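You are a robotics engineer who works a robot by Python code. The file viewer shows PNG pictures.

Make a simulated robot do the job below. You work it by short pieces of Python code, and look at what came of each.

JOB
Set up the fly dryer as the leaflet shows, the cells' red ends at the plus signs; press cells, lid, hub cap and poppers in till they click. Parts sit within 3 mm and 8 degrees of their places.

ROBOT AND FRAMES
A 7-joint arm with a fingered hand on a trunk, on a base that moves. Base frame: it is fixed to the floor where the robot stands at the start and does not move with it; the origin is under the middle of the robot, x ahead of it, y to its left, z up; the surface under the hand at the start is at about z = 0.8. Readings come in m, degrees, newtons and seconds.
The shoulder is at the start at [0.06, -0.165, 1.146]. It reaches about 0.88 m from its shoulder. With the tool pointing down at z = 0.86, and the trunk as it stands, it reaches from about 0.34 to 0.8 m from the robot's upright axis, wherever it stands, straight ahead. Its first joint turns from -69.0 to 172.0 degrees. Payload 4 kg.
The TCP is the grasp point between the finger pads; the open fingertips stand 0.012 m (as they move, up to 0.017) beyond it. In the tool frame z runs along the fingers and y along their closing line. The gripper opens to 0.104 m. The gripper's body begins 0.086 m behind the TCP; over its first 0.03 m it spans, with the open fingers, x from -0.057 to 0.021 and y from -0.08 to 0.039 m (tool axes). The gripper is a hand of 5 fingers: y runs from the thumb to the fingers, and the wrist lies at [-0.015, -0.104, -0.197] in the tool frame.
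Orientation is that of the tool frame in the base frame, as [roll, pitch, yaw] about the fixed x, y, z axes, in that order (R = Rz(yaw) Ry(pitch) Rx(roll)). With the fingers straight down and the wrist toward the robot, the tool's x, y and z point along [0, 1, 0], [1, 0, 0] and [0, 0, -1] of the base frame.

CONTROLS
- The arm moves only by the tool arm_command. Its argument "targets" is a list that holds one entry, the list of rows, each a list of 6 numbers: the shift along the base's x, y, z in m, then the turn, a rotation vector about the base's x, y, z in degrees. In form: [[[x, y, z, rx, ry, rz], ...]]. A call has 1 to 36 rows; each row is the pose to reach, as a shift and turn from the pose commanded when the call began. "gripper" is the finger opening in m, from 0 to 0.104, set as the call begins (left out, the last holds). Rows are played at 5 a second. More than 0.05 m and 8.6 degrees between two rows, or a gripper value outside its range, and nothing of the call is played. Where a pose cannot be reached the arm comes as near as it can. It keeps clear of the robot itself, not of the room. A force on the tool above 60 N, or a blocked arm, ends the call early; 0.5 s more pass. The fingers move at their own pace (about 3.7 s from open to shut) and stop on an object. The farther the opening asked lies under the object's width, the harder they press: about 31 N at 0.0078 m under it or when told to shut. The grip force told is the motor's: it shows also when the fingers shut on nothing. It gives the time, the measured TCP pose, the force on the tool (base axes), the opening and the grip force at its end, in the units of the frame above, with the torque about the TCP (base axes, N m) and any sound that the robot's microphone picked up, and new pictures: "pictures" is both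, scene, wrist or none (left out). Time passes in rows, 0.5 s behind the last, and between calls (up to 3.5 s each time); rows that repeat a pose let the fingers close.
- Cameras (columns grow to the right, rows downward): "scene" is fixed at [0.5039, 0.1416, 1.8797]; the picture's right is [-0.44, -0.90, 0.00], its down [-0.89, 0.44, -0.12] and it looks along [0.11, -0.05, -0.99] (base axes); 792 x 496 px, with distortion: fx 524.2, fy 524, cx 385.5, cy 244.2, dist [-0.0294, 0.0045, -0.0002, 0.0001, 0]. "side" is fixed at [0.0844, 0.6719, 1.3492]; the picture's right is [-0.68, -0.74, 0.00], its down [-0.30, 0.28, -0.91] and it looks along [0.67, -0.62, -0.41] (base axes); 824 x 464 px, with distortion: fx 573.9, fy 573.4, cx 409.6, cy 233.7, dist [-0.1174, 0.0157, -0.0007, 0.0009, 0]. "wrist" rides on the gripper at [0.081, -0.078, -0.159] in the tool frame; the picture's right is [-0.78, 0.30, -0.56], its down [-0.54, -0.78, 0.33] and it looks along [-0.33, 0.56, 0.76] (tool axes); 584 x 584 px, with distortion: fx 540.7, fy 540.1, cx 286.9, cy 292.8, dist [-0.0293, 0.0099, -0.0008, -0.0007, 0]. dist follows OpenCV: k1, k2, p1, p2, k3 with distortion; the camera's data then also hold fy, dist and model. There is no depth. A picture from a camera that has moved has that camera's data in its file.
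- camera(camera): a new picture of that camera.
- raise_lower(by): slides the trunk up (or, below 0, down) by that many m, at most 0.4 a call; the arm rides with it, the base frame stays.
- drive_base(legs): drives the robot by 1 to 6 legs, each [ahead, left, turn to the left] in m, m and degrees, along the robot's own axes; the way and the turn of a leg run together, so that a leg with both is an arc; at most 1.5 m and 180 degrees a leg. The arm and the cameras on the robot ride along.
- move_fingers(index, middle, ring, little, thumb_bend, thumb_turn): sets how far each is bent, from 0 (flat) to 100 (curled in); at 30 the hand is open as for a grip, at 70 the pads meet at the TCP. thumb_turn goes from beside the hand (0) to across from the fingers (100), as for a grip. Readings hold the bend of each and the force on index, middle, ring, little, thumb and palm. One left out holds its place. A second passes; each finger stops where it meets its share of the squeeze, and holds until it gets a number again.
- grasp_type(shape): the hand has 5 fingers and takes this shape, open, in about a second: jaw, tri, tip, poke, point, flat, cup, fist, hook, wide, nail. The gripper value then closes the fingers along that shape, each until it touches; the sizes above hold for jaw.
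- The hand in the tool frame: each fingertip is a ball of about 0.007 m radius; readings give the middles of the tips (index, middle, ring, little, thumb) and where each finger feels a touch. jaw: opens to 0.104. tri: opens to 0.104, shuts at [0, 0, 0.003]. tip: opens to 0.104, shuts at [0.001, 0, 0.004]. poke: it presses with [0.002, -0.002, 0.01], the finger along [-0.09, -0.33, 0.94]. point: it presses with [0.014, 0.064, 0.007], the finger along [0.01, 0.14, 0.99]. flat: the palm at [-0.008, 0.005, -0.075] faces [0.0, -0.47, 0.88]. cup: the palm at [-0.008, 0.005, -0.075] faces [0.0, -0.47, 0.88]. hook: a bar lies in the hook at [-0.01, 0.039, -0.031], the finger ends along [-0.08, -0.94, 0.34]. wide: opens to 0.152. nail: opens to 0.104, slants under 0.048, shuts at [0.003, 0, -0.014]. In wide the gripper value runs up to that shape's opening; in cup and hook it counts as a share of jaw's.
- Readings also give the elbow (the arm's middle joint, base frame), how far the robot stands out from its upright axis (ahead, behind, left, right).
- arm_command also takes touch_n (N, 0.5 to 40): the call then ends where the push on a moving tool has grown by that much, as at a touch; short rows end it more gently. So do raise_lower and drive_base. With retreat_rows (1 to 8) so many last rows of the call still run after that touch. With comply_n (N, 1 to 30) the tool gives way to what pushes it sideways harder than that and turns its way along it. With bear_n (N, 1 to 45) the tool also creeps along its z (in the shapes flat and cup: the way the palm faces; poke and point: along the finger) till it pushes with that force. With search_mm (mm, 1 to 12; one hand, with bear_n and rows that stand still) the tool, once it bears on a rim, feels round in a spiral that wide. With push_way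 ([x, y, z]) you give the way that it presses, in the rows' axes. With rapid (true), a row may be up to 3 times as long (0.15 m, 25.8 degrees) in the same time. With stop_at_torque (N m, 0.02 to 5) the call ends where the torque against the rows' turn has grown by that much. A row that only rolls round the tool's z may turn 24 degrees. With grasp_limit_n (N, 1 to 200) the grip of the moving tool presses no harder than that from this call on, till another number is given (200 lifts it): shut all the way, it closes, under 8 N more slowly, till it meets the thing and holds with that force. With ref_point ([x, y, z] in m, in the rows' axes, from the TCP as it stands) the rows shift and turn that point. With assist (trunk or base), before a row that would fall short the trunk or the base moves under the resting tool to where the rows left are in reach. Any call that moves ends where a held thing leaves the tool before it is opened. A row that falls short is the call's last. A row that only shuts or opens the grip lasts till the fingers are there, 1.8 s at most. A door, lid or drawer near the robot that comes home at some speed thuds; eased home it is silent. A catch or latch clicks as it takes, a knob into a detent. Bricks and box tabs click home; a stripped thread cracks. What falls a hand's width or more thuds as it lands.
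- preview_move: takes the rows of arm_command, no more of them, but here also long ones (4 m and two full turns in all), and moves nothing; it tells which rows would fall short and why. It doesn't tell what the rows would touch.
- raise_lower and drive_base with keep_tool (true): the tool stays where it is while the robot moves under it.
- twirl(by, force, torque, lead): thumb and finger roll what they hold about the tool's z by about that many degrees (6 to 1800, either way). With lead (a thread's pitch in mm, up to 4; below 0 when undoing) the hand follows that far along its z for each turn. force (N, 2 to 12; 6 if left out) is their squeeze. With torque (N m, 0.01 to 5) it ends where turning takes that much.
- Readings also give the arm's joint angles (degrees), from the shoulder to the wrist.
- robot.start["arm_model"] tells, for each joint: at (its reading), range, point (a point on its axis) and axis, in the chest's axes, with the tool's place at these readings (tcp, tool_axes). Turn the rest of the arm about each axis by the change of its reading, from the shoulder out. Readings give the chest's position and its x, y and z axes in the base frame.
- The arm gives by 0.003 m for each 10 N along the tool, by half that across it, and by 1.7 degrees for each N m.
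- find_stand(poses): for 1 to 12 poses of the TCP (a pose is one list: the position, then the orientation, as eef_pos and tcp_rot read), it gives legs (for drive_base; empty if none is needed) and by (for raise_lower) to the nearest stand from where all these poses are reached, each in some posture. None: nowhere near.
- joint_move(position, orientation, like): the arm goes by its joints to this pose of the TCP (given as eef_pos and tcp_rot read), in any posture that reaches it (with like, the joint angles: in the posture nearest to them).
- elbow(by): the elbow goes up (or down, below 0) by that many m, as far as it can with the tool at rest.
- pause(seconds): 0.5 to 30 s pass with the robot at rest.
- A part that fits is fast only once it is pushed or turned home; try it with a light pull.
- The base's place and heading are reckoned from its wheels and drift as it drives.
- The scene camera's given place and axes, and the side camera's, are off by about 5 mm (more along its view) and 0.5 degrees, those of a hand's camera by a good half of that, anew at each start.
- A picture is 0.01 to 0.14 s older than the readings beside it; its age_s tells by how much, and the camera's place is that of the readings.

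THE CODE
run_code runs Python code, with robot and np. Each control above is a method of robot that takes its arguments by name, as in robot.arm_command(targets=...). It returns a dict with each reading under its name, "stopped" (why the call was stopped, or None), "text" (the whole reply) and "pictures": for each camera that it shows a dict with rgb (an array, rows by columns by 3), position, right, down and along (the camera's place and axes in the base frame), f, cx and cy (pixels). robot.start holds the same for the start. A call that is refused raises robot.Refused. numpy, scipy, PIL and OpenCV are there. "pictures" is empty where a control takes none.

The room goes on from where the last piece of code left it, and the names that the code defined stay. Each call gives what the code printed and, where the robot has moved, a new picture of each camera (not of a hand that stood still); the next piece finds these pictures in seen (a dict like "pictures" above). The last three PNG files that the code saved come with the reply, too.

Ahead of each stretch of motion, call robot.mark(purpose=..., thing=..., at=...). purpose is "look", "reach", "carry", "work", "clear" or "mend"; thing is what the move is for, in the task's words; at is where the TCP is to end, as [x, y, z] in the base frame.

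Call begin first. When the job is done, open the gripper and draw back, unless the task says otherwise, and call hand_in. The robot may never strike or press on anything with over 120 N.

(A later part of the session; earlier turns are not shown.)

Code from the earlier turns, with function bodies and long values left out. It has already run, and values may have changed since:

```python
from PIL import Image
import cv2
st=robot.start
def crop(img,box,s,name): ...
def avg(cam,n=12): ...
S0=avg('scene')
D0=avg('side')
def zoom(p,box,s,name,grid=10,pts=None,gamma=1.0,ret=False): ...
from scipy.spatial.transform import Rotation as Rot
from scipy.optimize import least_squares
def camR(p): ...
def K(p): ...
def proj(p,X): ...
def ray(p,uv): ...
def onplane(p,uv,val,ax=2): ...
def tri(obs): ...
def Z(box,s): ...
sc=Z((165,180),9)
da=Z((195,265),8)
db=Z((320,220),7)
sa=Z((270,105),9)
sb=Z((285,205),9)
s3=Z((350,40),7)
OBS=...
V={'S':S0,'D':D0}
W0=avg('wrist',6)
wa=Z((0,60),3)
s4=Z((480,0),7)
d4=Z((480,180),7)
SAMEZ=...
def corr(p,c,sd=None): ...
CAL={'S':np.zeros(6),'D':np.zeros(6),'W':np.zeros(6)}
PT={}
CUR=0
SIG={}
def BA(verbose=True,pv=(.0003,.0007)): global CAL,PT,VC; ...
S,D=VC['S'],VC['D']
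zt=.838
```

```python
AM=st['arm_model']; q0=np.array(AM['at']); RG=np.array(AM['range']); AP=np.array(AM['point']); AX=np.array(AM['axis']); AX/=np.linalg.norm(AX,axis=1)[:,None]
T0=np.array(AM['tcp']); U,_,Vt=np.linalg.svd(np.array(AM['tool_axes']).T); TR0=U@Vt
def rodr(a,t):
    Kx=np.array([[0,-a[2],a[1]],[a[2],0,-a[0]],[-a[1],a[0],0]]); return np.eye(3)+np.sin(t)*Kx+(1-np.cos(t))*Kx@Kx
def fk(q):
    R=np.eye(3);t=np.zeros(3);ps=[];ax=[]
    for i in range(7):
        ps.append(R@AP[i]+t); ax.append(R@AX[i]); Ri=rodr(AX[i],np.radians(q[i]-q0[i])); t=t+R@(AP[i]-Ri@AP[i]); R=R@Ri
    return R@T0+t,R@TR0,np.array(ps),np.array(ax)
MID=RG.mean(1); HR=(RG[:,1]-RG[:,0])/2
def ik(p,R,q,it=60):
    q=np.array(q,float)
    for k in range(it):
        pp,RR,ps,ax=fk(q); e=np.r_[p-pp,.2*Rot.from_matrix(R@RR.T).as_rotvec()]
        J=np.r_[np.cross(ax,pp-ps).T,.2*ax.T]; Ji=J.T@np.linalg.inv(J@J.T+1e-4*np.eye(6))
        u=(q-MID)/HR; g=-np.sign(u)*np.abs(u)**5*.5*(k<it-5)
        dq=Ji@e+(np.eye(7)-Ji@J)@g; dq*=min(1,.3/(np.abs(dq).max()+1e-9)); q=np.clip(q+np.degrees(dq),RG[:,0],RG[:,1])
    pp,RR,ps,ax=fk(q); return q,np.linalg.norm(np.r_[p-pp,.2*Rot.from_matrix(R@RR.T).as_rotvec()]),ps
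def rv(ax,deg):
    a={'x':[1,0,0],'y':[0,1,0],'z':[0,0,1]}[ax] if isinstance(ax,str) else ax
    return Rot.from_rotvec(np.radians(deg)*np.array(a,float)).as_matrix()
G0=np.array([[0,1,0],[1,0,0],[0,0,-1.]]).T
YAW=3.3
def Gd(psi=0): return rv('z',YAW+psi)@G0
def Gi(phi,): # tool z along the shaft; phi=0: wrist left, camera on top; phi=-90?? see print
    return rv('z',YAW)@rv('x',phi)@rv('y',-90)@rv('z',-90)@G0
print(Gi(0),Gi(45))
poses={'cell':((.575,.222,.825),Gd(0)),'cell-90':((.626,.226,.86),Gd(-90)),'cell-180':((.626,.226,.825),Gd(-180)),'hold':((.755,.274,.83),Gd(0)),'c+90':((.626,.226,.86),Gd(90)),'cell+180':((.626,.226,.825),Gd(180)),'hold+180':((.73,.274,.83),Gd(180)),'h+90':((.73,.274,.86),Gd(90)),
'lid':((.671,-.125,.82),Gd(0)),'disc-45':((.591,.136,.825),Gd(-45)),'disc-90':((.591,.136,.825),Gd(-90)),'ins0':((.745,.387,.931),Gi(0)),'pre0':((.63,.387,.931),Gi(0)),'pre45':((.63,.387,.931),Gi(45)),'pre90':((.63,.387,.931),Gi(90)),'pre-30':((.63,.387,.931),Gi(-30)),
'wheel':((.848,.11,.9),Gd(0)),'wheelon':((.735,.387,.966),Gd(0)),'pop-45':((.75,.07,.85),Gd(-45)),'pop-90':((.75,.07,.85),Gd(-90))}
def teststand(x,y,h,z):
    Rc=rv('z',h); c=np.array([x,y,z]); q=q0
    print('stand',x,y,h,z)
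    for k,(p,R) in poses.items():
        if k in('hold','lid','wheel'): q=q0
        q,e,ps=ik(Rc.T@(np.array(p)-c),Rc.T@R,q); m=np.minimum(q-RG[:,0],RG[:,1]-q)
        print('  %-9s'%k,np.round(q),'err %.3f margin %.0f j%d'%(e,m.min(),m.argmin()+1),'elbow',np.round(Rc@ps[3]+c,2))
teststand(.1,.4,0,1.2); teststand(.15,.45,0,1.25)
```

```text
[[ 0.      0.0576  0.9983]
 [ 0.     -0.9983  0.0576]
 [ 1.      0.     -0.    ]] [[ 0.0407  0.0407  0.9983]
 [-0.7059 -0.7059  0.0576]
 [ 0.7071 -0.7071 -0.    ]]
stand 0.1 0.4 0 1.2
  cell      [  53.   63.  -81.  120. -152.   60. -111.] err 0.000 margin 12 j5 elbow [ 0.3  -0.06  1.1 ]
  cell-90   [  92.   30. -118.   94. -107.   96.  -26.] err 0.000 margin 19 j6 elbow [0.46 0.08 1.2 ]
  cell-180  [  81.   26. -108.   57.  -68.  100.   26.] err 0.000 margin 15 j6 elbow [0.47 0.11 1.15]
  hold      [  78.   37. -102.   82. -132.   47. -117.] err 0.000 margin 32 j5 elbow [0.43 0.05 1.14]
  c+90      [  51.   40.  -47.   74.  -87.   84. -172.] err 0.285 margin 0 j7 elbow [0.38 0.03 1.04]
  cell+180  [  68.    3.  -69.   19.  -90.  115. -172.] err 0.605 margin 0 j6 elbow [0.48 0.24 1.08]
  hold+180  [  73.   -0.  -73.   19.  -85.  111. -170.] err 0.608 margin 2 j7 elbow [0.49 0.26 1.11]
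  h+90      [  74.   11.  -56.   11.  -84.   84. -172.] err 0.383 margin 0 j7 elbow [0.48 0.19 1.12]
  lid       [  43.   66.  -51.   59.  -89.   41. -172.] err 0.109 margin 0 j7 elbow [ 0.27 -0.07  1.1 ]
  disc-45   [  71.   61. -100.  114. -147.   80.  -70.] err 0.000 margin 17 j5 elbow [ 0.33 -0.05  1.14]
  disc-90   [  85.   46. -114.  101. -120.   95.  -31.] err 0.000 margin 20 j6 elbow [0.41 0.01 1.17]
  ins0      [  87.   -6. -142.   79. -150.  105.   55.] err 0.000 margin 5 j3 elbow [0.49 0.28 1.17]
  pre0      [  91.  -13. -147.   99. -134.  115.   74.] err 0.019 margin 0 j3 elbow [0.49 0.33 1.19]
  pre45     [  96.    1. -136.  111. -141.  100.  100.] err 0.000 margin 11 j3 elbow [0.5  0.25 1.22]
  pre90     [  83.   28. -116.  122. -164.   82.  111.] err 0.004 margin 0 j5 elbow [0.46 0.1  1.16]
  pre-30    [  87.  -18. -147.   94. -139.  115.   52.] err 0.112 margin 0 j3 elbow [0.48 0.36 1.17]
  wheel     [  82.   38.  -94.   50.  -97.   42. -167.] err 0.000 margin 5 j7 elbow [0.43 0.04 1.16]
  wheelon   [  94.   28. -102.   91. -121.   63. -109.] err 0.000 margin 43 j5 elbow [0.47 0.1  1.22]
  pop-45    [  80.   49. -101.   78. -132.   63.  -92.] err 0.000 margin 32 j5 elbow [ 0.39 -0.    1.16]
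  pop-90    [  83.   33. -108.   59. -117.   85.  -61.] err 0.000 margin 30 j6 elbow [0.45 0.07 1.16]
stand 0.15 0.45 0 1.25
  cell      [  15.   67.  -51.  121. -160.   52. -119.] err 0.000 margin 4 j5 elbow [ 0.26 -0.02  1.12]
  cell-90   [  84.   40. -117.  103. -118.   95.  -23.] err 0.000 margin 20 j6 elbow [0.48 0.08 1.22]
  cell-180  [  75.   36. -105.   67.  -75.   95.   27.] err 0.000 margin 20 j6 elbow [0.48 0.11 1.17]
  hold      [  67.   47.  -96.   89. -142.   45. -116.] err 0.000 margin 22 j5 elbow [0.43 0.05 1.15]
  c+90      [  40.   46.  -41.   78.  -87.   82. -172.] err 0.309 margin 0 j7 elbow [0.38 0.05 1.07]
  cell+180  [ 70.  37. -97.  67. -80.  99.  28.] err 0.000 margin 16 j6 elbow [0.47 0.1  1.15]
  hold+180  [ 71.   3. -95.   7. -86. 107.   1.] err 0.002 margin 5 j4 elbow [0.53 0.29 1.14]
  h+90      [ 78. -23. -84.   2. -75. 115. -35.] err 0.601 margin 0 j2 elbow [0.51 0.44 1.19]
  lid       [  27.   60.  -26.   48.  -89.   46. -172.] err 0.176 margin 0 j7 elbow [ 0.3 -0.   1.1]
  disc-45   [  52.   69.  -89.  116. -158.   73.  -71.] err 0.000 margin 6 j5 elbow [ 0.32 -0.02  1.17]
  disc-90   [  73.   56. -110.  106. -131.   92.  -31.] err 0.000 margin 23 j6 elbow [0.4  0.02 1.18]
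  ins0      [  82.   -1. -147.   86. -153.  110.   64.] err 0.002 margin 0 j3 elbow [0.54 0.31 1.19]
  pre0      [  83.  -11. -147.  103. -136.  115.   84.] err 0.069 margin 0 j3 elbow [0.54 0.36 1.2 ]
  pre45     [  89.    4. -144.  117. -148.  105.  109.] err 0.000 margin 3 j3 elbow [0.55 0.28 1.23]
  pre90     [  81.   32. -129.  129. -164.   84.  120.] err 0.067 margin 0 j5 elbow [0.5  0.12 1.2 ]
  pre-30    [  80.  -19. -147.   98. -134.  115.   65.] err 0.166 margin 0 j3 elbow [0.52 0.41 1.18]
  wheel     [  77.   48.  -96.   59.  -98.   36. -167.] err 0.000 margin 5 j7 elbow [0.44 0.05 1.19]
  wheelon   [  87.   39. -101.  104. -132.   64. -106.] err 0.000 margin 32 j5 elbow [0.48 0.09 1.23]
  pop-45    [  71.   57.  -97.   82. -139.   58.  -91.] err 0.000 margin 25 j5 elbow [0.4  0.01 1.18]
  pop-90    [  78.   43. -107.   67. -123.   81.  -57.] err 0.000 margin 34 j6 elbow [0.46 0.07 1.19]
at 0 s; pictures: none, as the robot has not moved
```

```python
import itertools,time
qa=np.array([70,45,-90,90,-125,55,-120.]); qb=np.array([85,30,-110,80,-100,95,0.]); qc=np.array([90,10,-130,105,-140,95,100.])
PS={'cell':((.575,.222,.825),Gd(0),qa),'cell-90':((.626,.226,.88),Gd(-90),qb),'cell-135':((.626,.226,.88),Gd(-135),qb),'cell-180':((.626,.226,.86),Gd(-180),qb),'hold':((.755,.274,.83),Gd(0),qa),
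'lid':((.671,-.125,.85),Gd(0),qa),'disc':((.591,.136,.88),Gd(-90),qb),'pre':((.62,.41,.955),Gi(75),qc),'ins':((.745,.387,.931),Gi(75),qc),
'wheel':((.848,.11,.95),Gd(0),qa),'wheelon':((.67,.387,.966),Gd(0),qa),'pop':((.75,.07,.92),Gd(-110),qb)}
def score(x,y,h,z,it=25):
    Rc=rv('z',h); c=np.array([x,y,z]); out={}
    for k,(p,R,q) in PS.items():
        q,e,ps=ik(Rc.T@(np.array(p)-c),Rc.T@R,q,it); m=np.minimum(q-RG[:,0],RG[:,1]-q); out[k]=(round(min(m.min(),q[5]-10)-e*500),int(m.argmin()+1))
    return out
t=time.time(); res=[]
for x,y,h,z in itertools.product([0,.08,.16],[.1,.2,.3],[-15,0,15,30],[1.15,1.23,1.31]):
    o=score(x,y,h,z); res.append((min(v[0] for v in o.values()),x,y,h,z,o))
    if time.time()-t>100: break
res.sort(key=lambda r:-r[0])
for r in res[:14]: print(r)
print(time.time()-t)
```

```text
(11, 0.08, 0.1, 30, 1.23, {'cell': (13, 5), 'cell-90': (16, 6), 'cell-135': (12, 6), 'cell-180': (20, 6), 'hold': (29, 5), 'lid': (18, 5), 'disc': (16, 6), 'pre': (23, 2), 'ins': (25, 5), 'wheel': (42, 5), 'wheelon': (39, 3), 'pop': (11, 6)})
(10, 0, 0.2, 30, 1.23, {'cell': (11, 5), 'cell-90': (17, 6), 'cell-135': (10, 6), 'cell-180': (11, 6), 'hold': (35, 5), 'lid': (10, 7), 'disc': (16, 6), 'pre': (23, 5), 'ins': (19, 5), 'wheel': (22, 7), 'wheelon': (39, 5), 'pop': (15, 6)})
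(9, 0.08, 0.2, 15, 1.15, {'cell': (19, 5), 'cell-90': (15, 6), 'cell-135': (9, 6), 'cell-180': (14, 6), 'hold': (34, 5), 'lid': (28, 7), 'disc': (14, 6), 'pre': (21, 2), 'ins': (27, 5), 'wheel': (35, 7), 'wheelon': (39, 6), 'pop': (9, 6)})
(8, 0.08, 0.2, 15, 1.23, {'cell': (8, 5), 'cell-90': (17, 6), 'cell-135': (12, 6), 'cell-180': (17, 6), 'hold': (28, 5), 'lid': (20, 7), 'disc': (17, 6), 'pre': (20, 2), 'ins': (20, 5), 'wheel': (39, 7), 'wheelon': (40, 3), 'pop': (14, 6)})
(8, 0.16, 0.2, 15, 1.15, {'cell': (8, 4), 'cell-90': (17, 6), 'cell-135': (14, 6), 'cell-180': (22, 6), 'hold': (28, 5), 'lid': (23, 4), 'disc': (15, 6), 'pre': (14, 2), 'ins': (27, 2), 'wheel': (46, 5), 'wheelon': (35, 6), 'pop': (9, 6)})
(8, 0.16, 0.3, 0, 1.15, {'cell': (9, 4), 'cell-90': (19, 6), 'cell-135': (14, 6), 'cell-180': (18, 6), 'hold': (29, 5), 'lid': (8, 7), 'disc': (16, 6), 'pre': (15, 2), 'ins': (23, 5), 'wheel': (33, 7), 'wheelon': (35, 4), 'pop': (12, 6)})
(7, 0.16, 0.1, 30, 1.15, {'cell': (12, 4), 'cell-90': (15, 6), 'cell-135': (14, 6), 'cell-180': (24, 6), 'hold': (29, 5), 'lid': (16, 4), 'disc': (14, 6), 'pre': (17, 2), 'ins': (25, 6), 'wheel': (41, 5), 'wheelon': (31, 6), 'pop': (7, 6)})
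(6, 0.08, 0.1, 15, 1.23, {'cell': (17, 5), 'cell-90': (15, 6), 'cell-135': (7, 6), 'cell-180': (13, 6), 'hold': (34, 5), 'lid': (25, 5), 'disc': (18, 6), 'pre': (6, 2), 'ins': (9, 2), 'wheel': (42, 3), 'wheelon': (24, 2), 'pop': (11, 6)})
(6, 0.08, 0.1, 30, 1.15, {'cell': (22, 5), 'cell-90': (13, 6), 'cell-135': (9, 6), 'cell-180': (17, 6), 'hold': (34, 5), 'lid': (28, 4), 'disc': (12, 6), 'pre': (22, 6), 'ins': (30, 3), 'wheel': (46, 7), 'wheelon': (36, 6), 'pop': (6, 6)})
(6, 0.08, 0.2, 0, 1.23, {'cell': (13, 5), 'cell-90': (16, 6), 'cell-135': (8, 6), 'cell-180': (9, 6), 'hold': (29, 2), 'lid': (24, 7), 'disc': (19, 6), 'pre': (6, 2), 'ins': (8, 2), 'wheel': (30, 7), 'wheelon': (21, 2), 'pop': (13, 6)})
(6, 0.08, 0.2, 30, 1.15, {'cell': (13, 4), 'cell-90': (12, 6), 'cell-135': (10, 6), 'cell-180': (16, 6), 'hold': (30, 5), 'lid': (6, 2), 'disc': (8, 6), 'pre': (20, 6), 'ins': (24, 5), 'wheel': (36, 7), 'wheelon': (34, 6), 'pop': (6, 6)})
(5, 0, 0.2, 30, 1.15, {'cell': (20, 5), 'cell-90': (12, 6), 'cell-135': (5, 6), 'cell-180': (8, 6), 'hold': (39, 5), 'lid': (18, 7), 'disc': (10, 6), 'pre': (26, 6), 'ins': (24, 5), 'wheel': (20, 7), 'wheelon': (40, 6), 'pop': (9, 6)})
(5, 0.08, 0.2, 0, 1.15, {'cell': (23, 5), 'cell-90': (15, 6), 'cell-135': (5, 6), 'cell-180': (8, 6), 'hold': (32, 2), 'lid': (26, 7), 'disc': (18, 6), 'pre': (7, 2), 'ins': (11, 2), 'wheel': (28, 7), 'wheelon': (22, 2), 'pop': (8, 6)})
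(4, 0.08, 0.1, 15, 1.15, {'cell': (27, 5), 'cell-90': (12, 6), 'cell-135': (4, 6), 'cell-180': (11, 6), 'hold': (38, 2), 'lid': (35, 4), 'disc': (16, 6), 'pre': (8, 2), 'ins': (12, 2), 'wheel': (43, 7), 'wheelon': (25, 2), 'pop': (6, 6)})
5.749463319778442
at 0 s; pictures: none, as the robot has not moved
```

```python
robot.mark(purpose='reach',thing='first cell',at=[0.575,0.222,0.825])
r=robot.drive_base(legs=[[0.109,0.157,20]]); print(r['text']); LAST=r
```

```text
t: 2.0
eef_pos: [0.6727, 0.0672, 1.093]
tcp_rot: [-179.9, -0.1, 110.3]
contact_force: [-0.1, 0.5, -0.3]
torque: [0.03, -0.02, -0.01]
finger_gap: 0.1039
grasp_force: 0.1
shape: jaw
bend: [30.0, 30.0, 30.0, 30.0, 30.0, 97.0]
finger forces: [0.0, 0.0, 0.0, 0.0, 0.1, 0.0]
fingertips: [[0.0057, 0.0584, 0.0024], [-0.0108, 0.0599, 0.0046], [-0.0277, 0.0588, -0.0001], [-0.0432, 0.0571, -0.0191], [-0.0008, -0.0588, 0.0017]]
joint angles: [66.1, 65.2, -32.1, 110.5, -110.5, 96.9, -148.0]
elbow: [0.4346, -0.1946, 1.1015]
trunk travel left (down, up): [-0.641, 0.269]
robot x, y, heading: [0.084, 0.1719, 20.3]
stands out: [0.594, 0.24, 0.24, 0.551]
chest position: [0.0838, 0.169, 1.1456]
chest axes: [[0.9376, 0.3477, -0.0024], [-0.3477, 0.9376, 0.0032], [0.0034, -0.0021, 1.0]]
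at 2 s; pictures: scene, wrist, side
```

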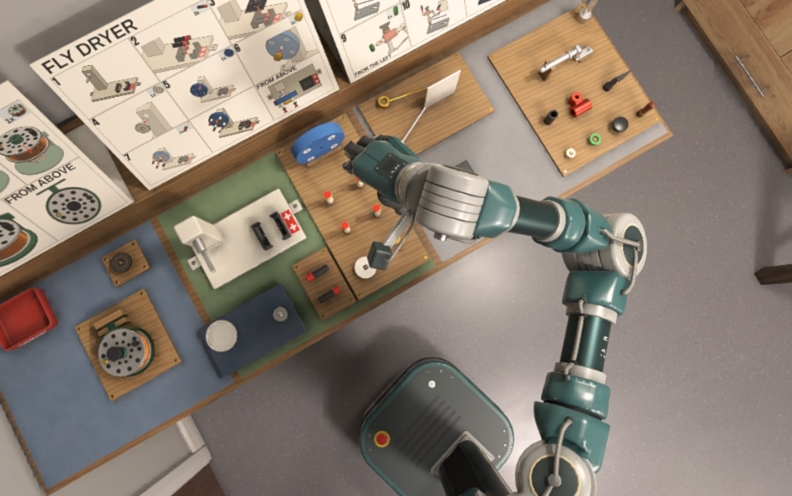

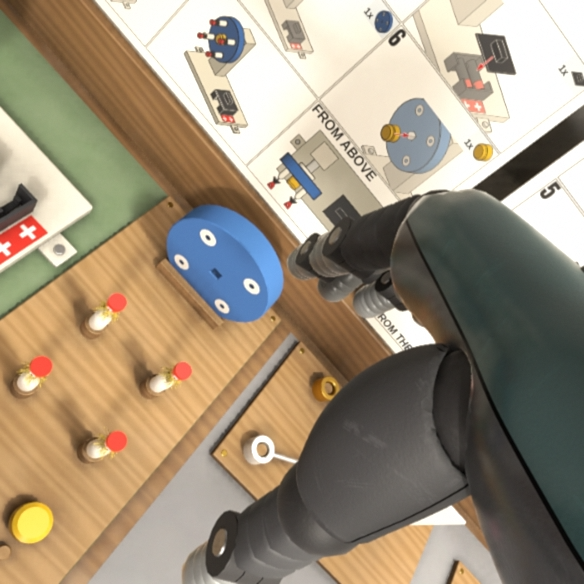

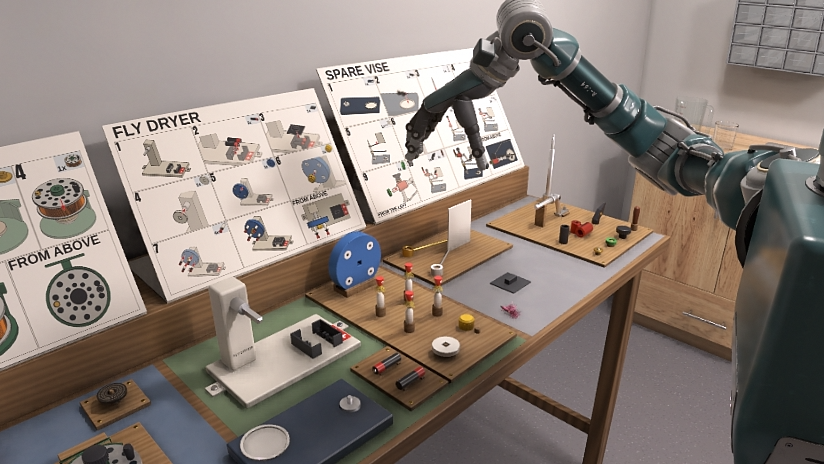

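```python
def grab(name,n=6):
    p=avg('wrist',n); p['stand']=1; p['r']={k:v for k,v in LAST.items() if k!='pictures'}; V[name]=p; return p
W1=grab('W1'); CUR=1
zoom(W1,(0,180,300,480),5,'a.png',grid=20)
im=Image.fromarray(W1['rgb']).crop((150,0,584,260)).resize((434*4,260*4),Image.LANCZOS); im.save('b.png')
zoom(W1,(0,340,244,584),5,'c.png',grid=20)
```

```text
at 2 s; pictures: a.png, b.png, c.png
```

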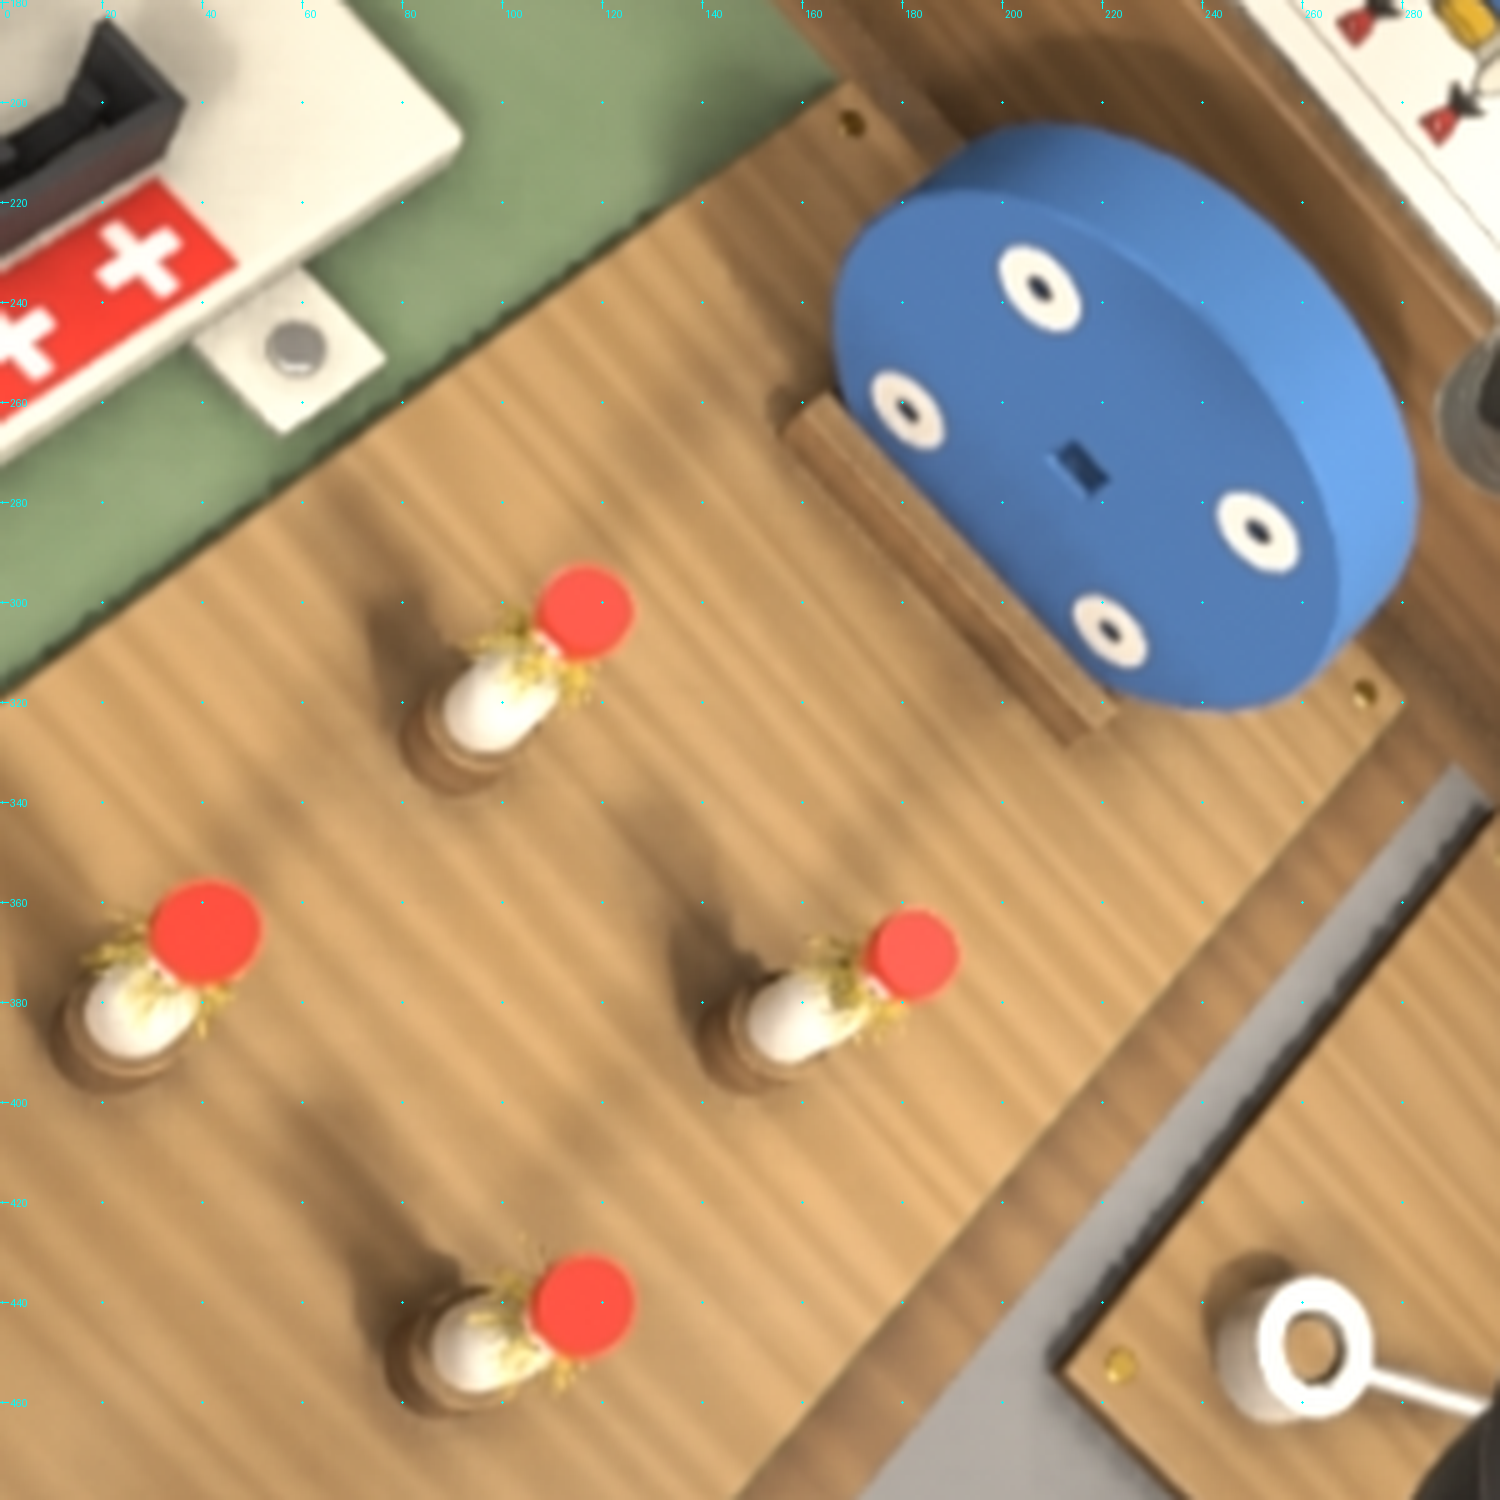

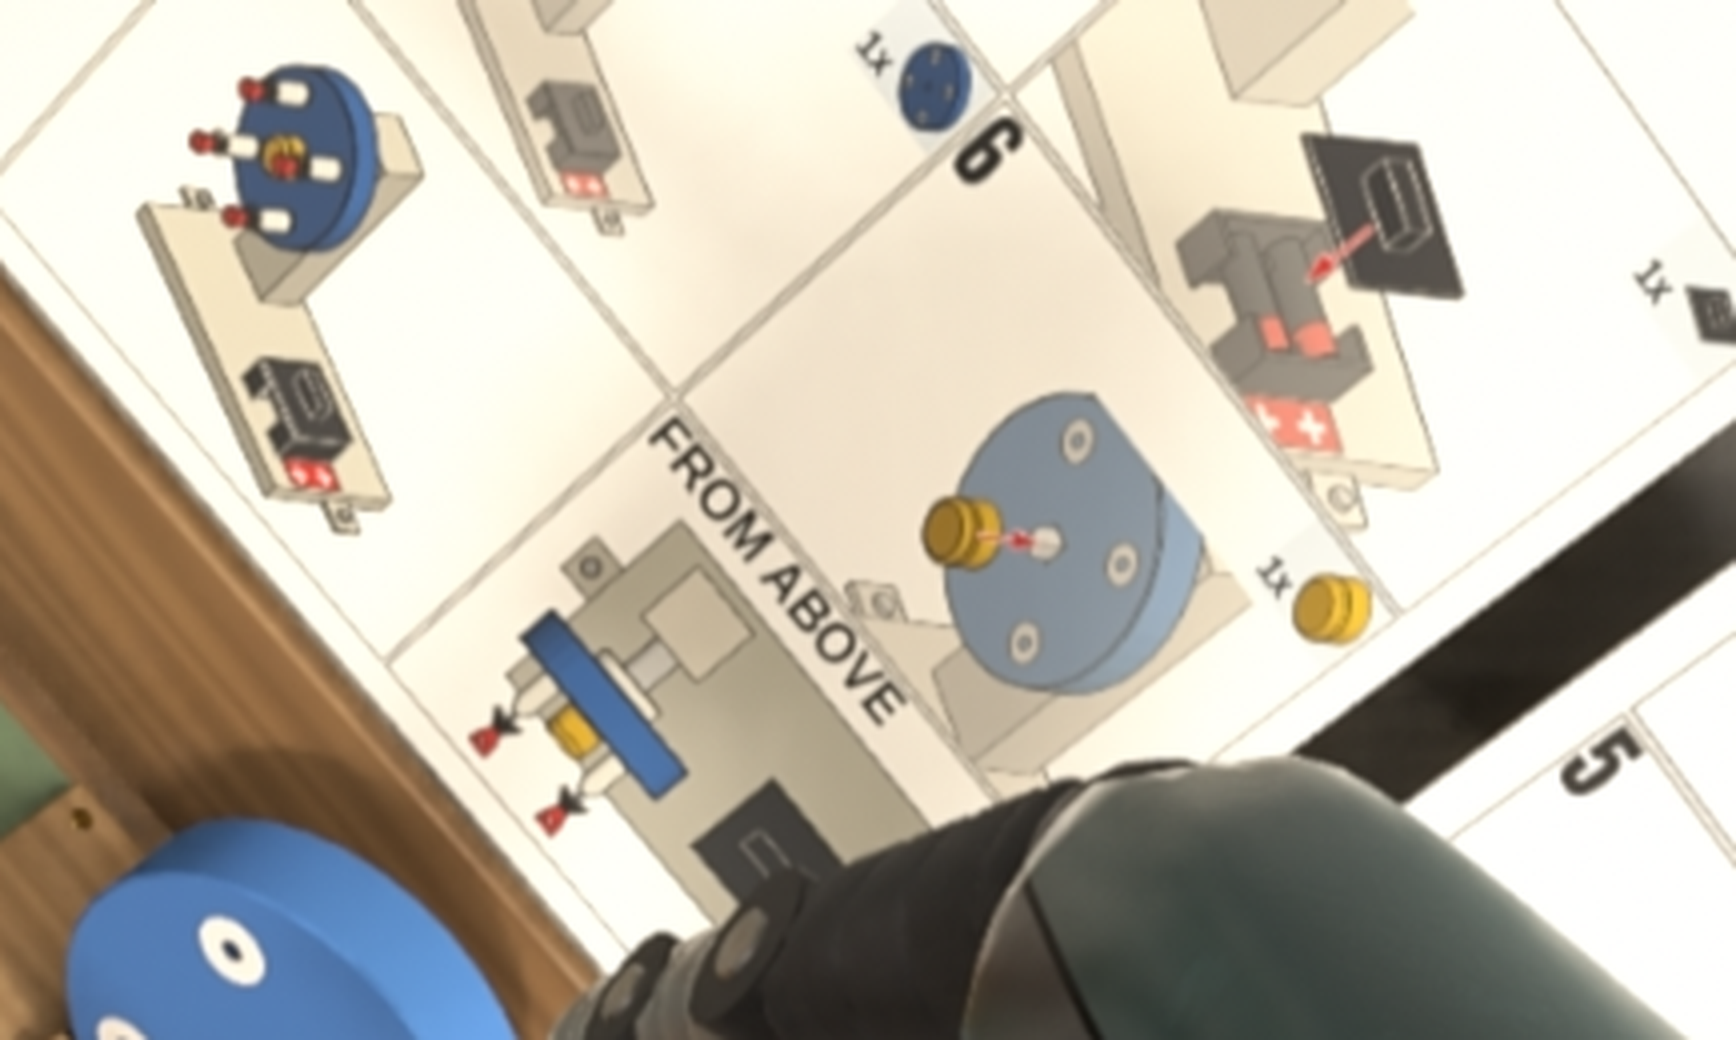

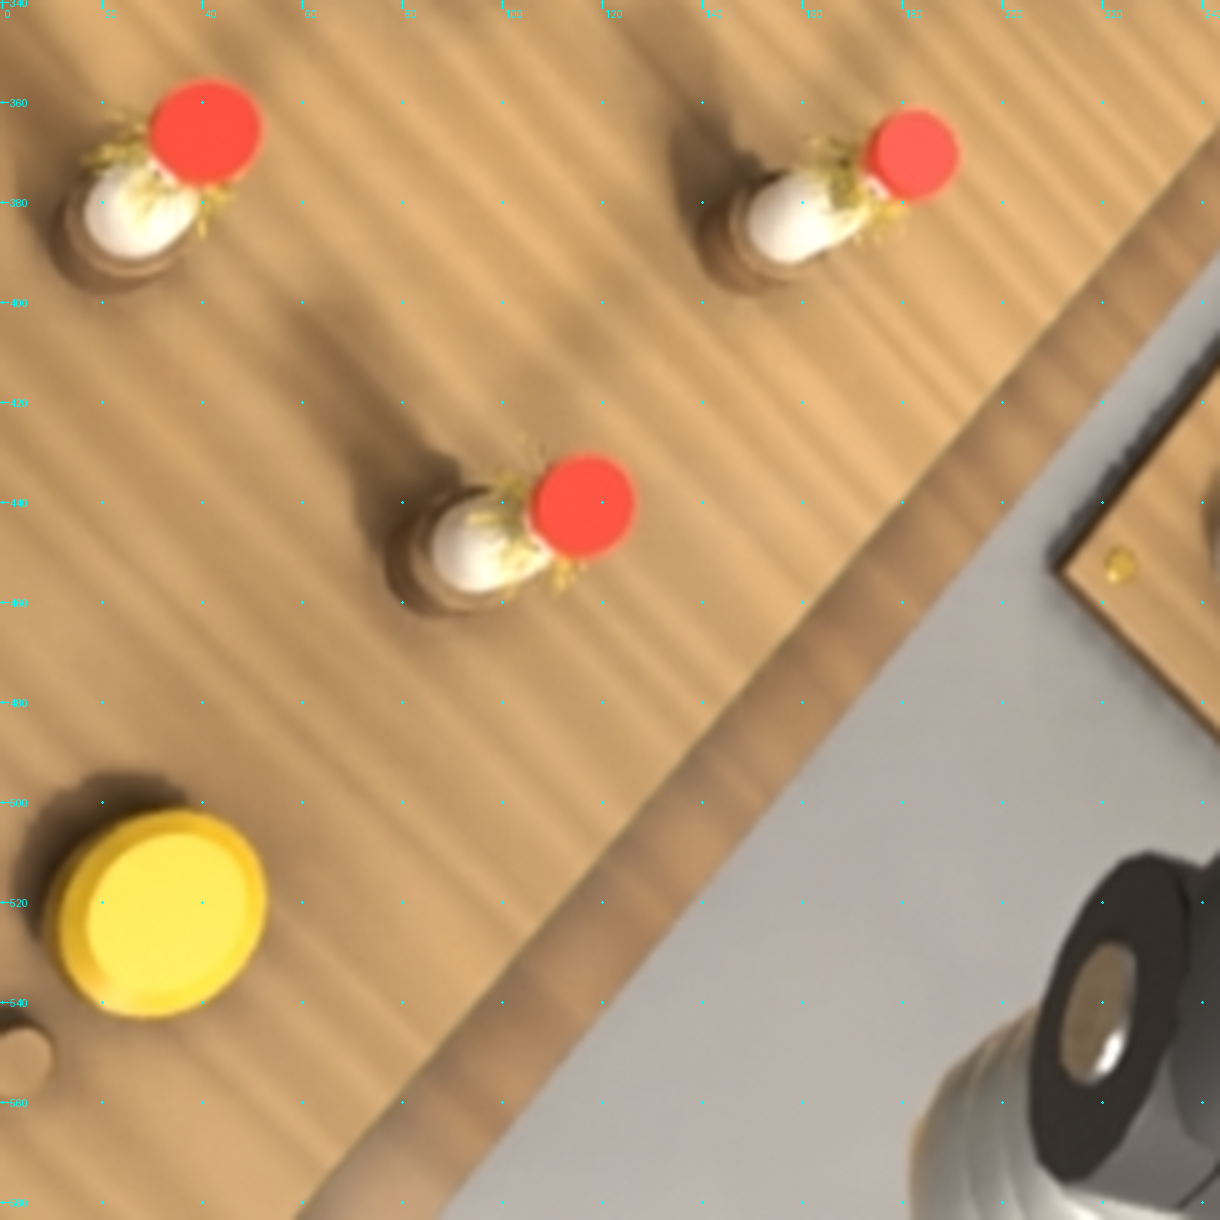

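```python
w=Z((0,180),5); w2=Z((0,340),5)
for k,u in {'wTL':w(1040,288),'wTR':w(1258,531),'wBL':w(908,410),'wBR':w(1110,630),'pA':w(586,611),'pB':w(916,954),'pC':w(206,932),'pD':w(584,1306),'k3':w(851,124),'scrR':w(296,346),'cap':w2(166,912)}.items(): OBS[k]['W1']=u
OBS['k4']={'S':sa(661,112),'W1':w(1364,693)}; OBS['v6']={'S':sa(1124,517),'W1':w(1120,1365)}; SAMEZ[0]+=['k4','v6']
OBS['plusF']={'S':sc(1100,328),'W1':w(139,258)}
SIG.update(bNR=3,bFR=3,bNL=3,shaft=2,scrR=1.5)
BA(verbose=['k1','shaft','pA','pB','pC','pD','wTL','wTR','wBL','wBR','cap','plusF','k3','k4','v6','c1','c2','c3','c4'])
def pose(r=None):
    r=r or LAST; return np.array(r['eef_pos'],float),Rot.from_euler('xyz',r['tcp_rot'],degrees=True).as_matrix()
def rotv(R): return np.degrees(Rot.from_matrix(R).as_rotvec())
def path(p0,R0,wps,v=.035,w=7.,sm=1.0):
    # waypoints (p,R[,v]) -> smooth list of absolute poses, one per row
    Ps=[p0];Rs=[R0];ts=[0.]
    for wp in wps:
        p=np.array(wp[0],float);R=Rs[-1] if wp[1] is None else wp[1]; vv=wp[2] if len(wp)>2 else v
        ts.append(ts[-1]+max(np.linalg.norm(p-Ps[-1])/vv,np.linalg.norm(rotv(R@Rs[-1].T))/w,.3)); Ps.append(p);Rs.append(R)
    from scipy.spatial.transform import Slerp
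    sl=Slerp(ts,Rot.from_matrix(np.array(Rs))); Ps=np.array(Ps); T=ts[-1]; n=int(np.ceil(T+2*sm)); out=[]
    for t in np.linspace(-sm,T+sm,n+1)[1:]:
        tt=np.clip(t+np.linspace(-sm,sm,11),0,T)
        out.append((np.array([np.interp(tt,ts,Ps[:,i]).mean() for i in range(3)]),sl(tt).mean().as_matrix()))
    return out
def rows_of(ab,p0,R0): return [list(map(float,np.r_[p-p0,rotv(R@R0.T)])) for p,R in ab]
CMD=None
def brief(r):
    skip=('elbow','trunk','robot x','stands','chest','shape')
    print(' | '.join(l for l in r['text'].split('\n') if not l.startswith(skip)))
def move(wps,v=.035,w=7.,sm=1.0,hold=0,prev=False,quiet=False,**kw):
    global LAST,CMD
    p0,R0=CMD if CMD is not None else pose()
    ab=path(p0,R0,wps,v,w,sm); ab+= [ab[-1]]*hold
    if prev:
        k=max(1,int(np.ceil(len(ab)/35))); a2=ab[k-1::k]+[ab[-1]]
        print(len(ab),'rows;',robot.preview_move(targets=[rows_of(a2,p0,R0)])['text']); return
    while ab:
        ch,ab=ab[:36],ab[36:]
        r=robot.arm_command(targets=[rows_of(ch,p0,R0)],**kw); LAST=r; kw.pop('gripper',None)
        p0,R0=ch[-1]; CMD=(p0,R0)
        if r['stopped'] or 'bear_n' in kw or 'comply_n' in kw: CMD=None
        if r['stopped']: break
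    p,R=pose()
    if not quiet: brief(r)
    print('stopped:',r['stopped'],'| err mm',np.round((p-p0)*1e3,1),'deg',np.round(rotv(R@R0.T),2)); return r
def shape(s):
    global LAST
    LAST=robot.grasp_type(shape=s); brief(LAST)
move([((.572,.222,.93),Gd(0))],prev=True)
```

```text
cost 17.970694003057666 n 101
S [0.8385 2.2826 3.5966] [0.0051 0.3054 0.1492] sd [2.6331 3.1866 4.843 ] [0.2101 0.1389 0.206 ]
D [-1.5433 -0.4307 -2.7576] [ 0.0713 -0.2682  0.0996] sd [2.9165 2.9187 5.0529] [0.0714 0.1917 0.1125]
W [0.9035 0.02   0.7974] [-0.188  -0.288  -0.1256] sd [2.1597 2.1098 3.1682] [0.1739 0.2056 0.185 ]
stands [0] [ 0.0022 -0.0017  0.001 ]
shaft [0.7013 0.3865 0.9302] [3.4 2.9 4.1] {'S': [-0.3, -0.1], 'D': [0.2, 0.1]}
wTL [0.8401 0.1375 0.894 ] [4.2 2.8 4.2] {'S': [0.0, -0.1], 'D': [-0.0, -0.1], 'W1': [-0.2, 0.1]}
wTR [0.8431 0.0839 0.894 ] [4.2 2.9 4.2] {'S': [0.0, -0.1], 'D': [-0.0, -0.0], 'W1': [-0.2, 0.1]}
wBL [0.84   0.1374 0.8404] [4.3 2.8 4.6] {'S': [0.0, -0.0], 'D': [-0.0, -0.0], 'W1': [-0.0, 0.1]}
wBR [0.8431 0.0837 0.8403] [4.3 3.  4.6] {'S': [-0.1, 0.0], 'D': [-0.0, -0.0], 'W1': [0.0, 0.2]}
pA [0.7469 0.14   0.8854] [3.6 2.6 4.2] {'S': [0.1, 0.1], 'D': [0.1, -0.0], 'W1': [0.1, -0.4]}
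pB [0.7509 0.0705 0.8855] [3.7 2.8 4.2] {'S': [0.1, 0.0], 'D': [-0.0, 0.1], 'W1': [0.0, -0.1]}
pC [0.6776 0.1359 0.8854] [3.3 2.5 4.2] {'S': [0.0, 0.2], 'D': [0.1, -0.1], 'W1': [0.2, -0.3]}
pD [0.6814 0.0667 0.8855] [3.4 2.7 4.2] {'S': [0.0, -0.1], 'D': [0.1, 0.2], 'W1': [0.0, -0.1]}
cap [0.6208 0.0583 0.8297] [3.3 2.8 4.6] {'S': [-0.5, 0.0], 'D': [-0.0, 0.0], 'W1': [0.2, 0.5]}
k1 [0.558  0.0172 0.8115] [3.2 2.9 4.7] {'S': [-0.0, 0.2], 'D': [-0.0, -0.2]}
c1 [0.6612 0.1978 0.8115] [3.4 2.6 4.7] {'S': [0.2, 0.2], 'D': [-0.1, -0.1]}
c2 [0.658  0.2614 0.8117] [3.3 2.6 4.7] {'S': [0.0, -0.2], 'D': [0.0, 0.2]}
c3 [0.5442 0.255  0.8116] [3.  2.5 4.7] {'S': [0.2, -0.0], 'D': [-0.1, 0.1]}
c4 [0.5478 0.1916 0.8116] [3.  2.5 4.7] {'S': [-0.1, -0.1], 'D': [0.1, 0.0]}
k3 [0.891  0.1902 0.8116] [4.6 2.9 4.7] {'S': [-0.0, -0.0], 'D': [-0.0, -0.0], 'W1': [-0.1, 0.1]}
k4 [0.9    0.0373 0.8116] [4.8 3.3 4.7] {'S': [0.0, 0.0], 'W1': [0.0, -0.0]}
v6 [ 0.7644 -0.0164  0.8116] [4.  3.3 4.7] {'S': [0.1, -0.2], 'W1': [-0.4, -0.0]}
plusF [0.7596 0.2334 0.8168] [4.  2.7 5.5] {'S': [-0.0, 0.0], 'W1': [0.0, 0.0]}
10 rows; every row is in reach
fingertips at the last pose, as now bent (base frame): [[0.627, 0.231, 0.928], [0.629, 0.214, 0.927], [0.63, 0.197, 0.931], [0.629, 0.182, 0.95], [0.511, 0.218, 0.929]]
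at 2 s; pictures: scene, wrist, side
```

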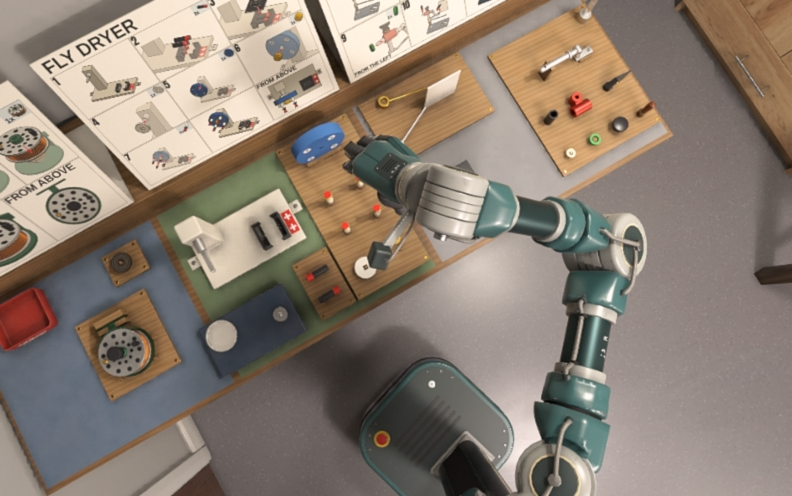

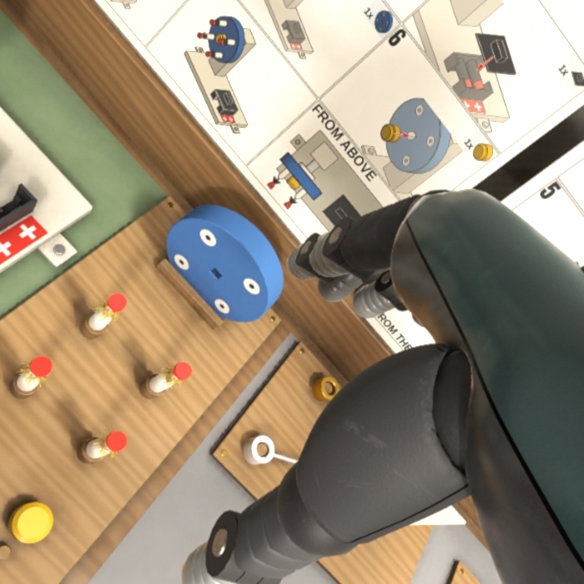

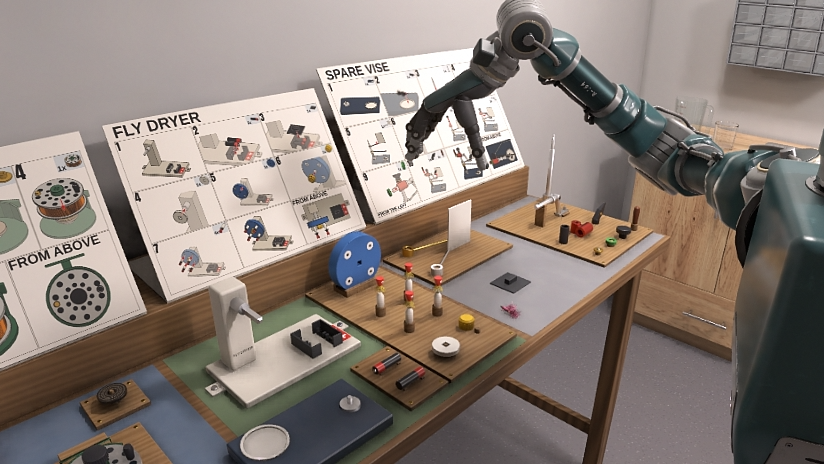

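```python
move([((.65,.15,1.0),Gd(-85)),((.627,.227,.90),Gd(-180))],prev=True)
```

```text
31 rows; would fall short: row 28, 29, 30, 31, 32 (row 28: joint 7 at its end (1 is at the shoulder); short by 0.003 m and 133.0 degrees; another posture of the arm reaches the last pose; with assist the robot looks for a place from which the rows are in reach)
fingertips at the last pose, as now bent (base frame): [[0.567, 0.218, 0.898], [0.565, 0.234, 0.897], [0.564, 0.251, 0.901], [0.565, 0.266, 0.92], [0.684, 0.23, 0.899]]
at 2 s; pictures: scene, wrist, side
```

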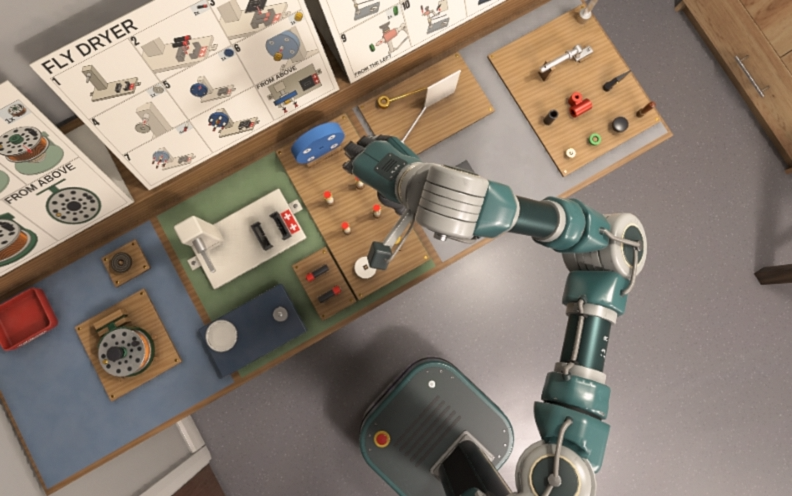

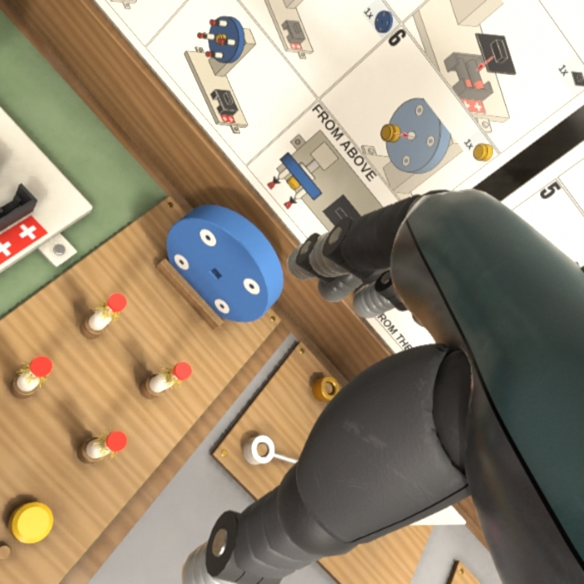

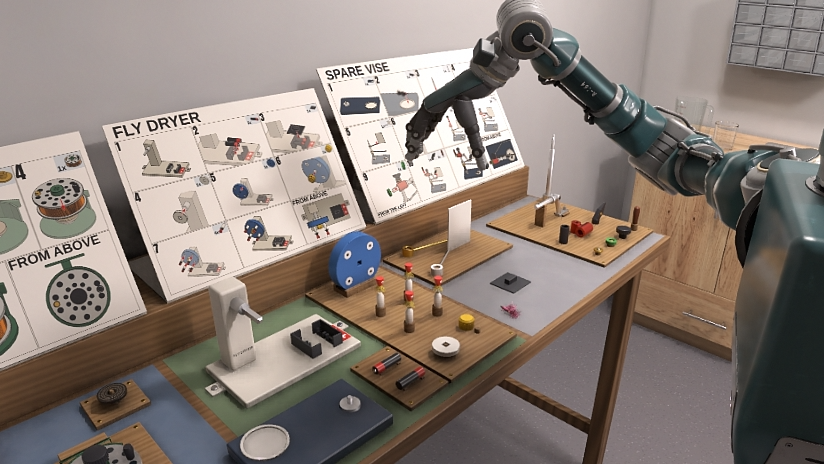

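```python
def rows_of(ab,p0,R0):
    out=[];pv=np.zeros(3)
    for p,R in ab:
        v=rotv(R@R0.T); n=np.linalg.norm(v)
        if n>1e-6:
            v2=v*(n-360)/n
            if np.linalg.norm(v2-pv)<np.linalg.norm(v-pv): v=v2
        pv=v; out.append(list(map(float,np.r_[p-p0,v])))
    return out
p0,R0=pose(); ab=path(p0,R0,[((.66,.20,.97),Gd(-60)),((.627,.227,.89),Gd(-180))])
t=robot.preview_move(targets=[rows_of(ab,p0,R0)])['text']; print(t)
if t.startswith('every'):
    robot.mark(purpose='reach',thing='first cell',at=[0.627,0.227,0.825])
    shape('tip')
    move([((.66,.20,.97),Gd(-60))],gripper=.034)
    W2=grab('W2')
```

```text
every row is in reach
fingertips at the last pose, as now bent (base frame): [[0.567, 0.218, 0.888], [0.565, 0.234, 0.887], [0.564, 0.251, 0.891], [0.565, 0.266, 0.91], [0.684, 0.23, 0.889]]
t: 2.9 | eef_pos: [0.6724, 0.0667, 1.0931] | tcp_rot: [-179.9, -0.1, 110.2] | contact_force: [0.2, -0.4, -0.2] | torque: [0.0, 0.0, 0.0] | finger_gap: 0.1036 | grasp_force: 0.1 | bend: [31.0, 92.0, 94.0, 93.0, 30.0, 97.0] | finger forces: [0.1, 0.1, 0.0, 0.0, 0.1, 0.0] | fingertips: [[0.0005, 0.0579, 0.0024], [-0.0089, -0.0034, -0.046], [-0.0248, -0.0077, -0.053], [-0.0374, -0.009, -0.0562], [-0.0008, -0.0588, 0.0017]] | joint angles: [66.1, 65.2, -32.1, 110.5, -110.5, 96.9, -148.0]
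t: 6.5 | eef_pos: [0.6599, 0.1998, 0.97] | tcp_rot: [-180.0, 0.1, 33.4] | contact_force: [0.1, -0.5, 0.1] | torque: [0.0, 0.01, -0.01] | finger_gap: 0.0314 | grasp_force: 0.0 | bend: [56.0, 93.0, 95.0, 96.0, 58.0, 100.0] | finger forces: [0.1, 0.1, 0.0, 0.1, 0.1, 0.1] | fingertips: [[-0.0002, 0.0242, 0.0035], [-0.0087, -0.0034, -0.0478], [-0.0254, -0.0063, -0.0556], [-0.0364, -0.0082, -0.0624], [0.0002, -0.0251, 0.0033]] | joint angles: [97.6, 36.0, -96.1, 98.7, -110.0, 115.0, -46.0] | joints allow a turn about the tool's z of: [240.0, -110.0]
stopped: None | err mm [-0.1 -0.2 -0. ] deg [-0.05  0.08  0.1 ]
at 7 s; pictures: scene, wrist, side
```

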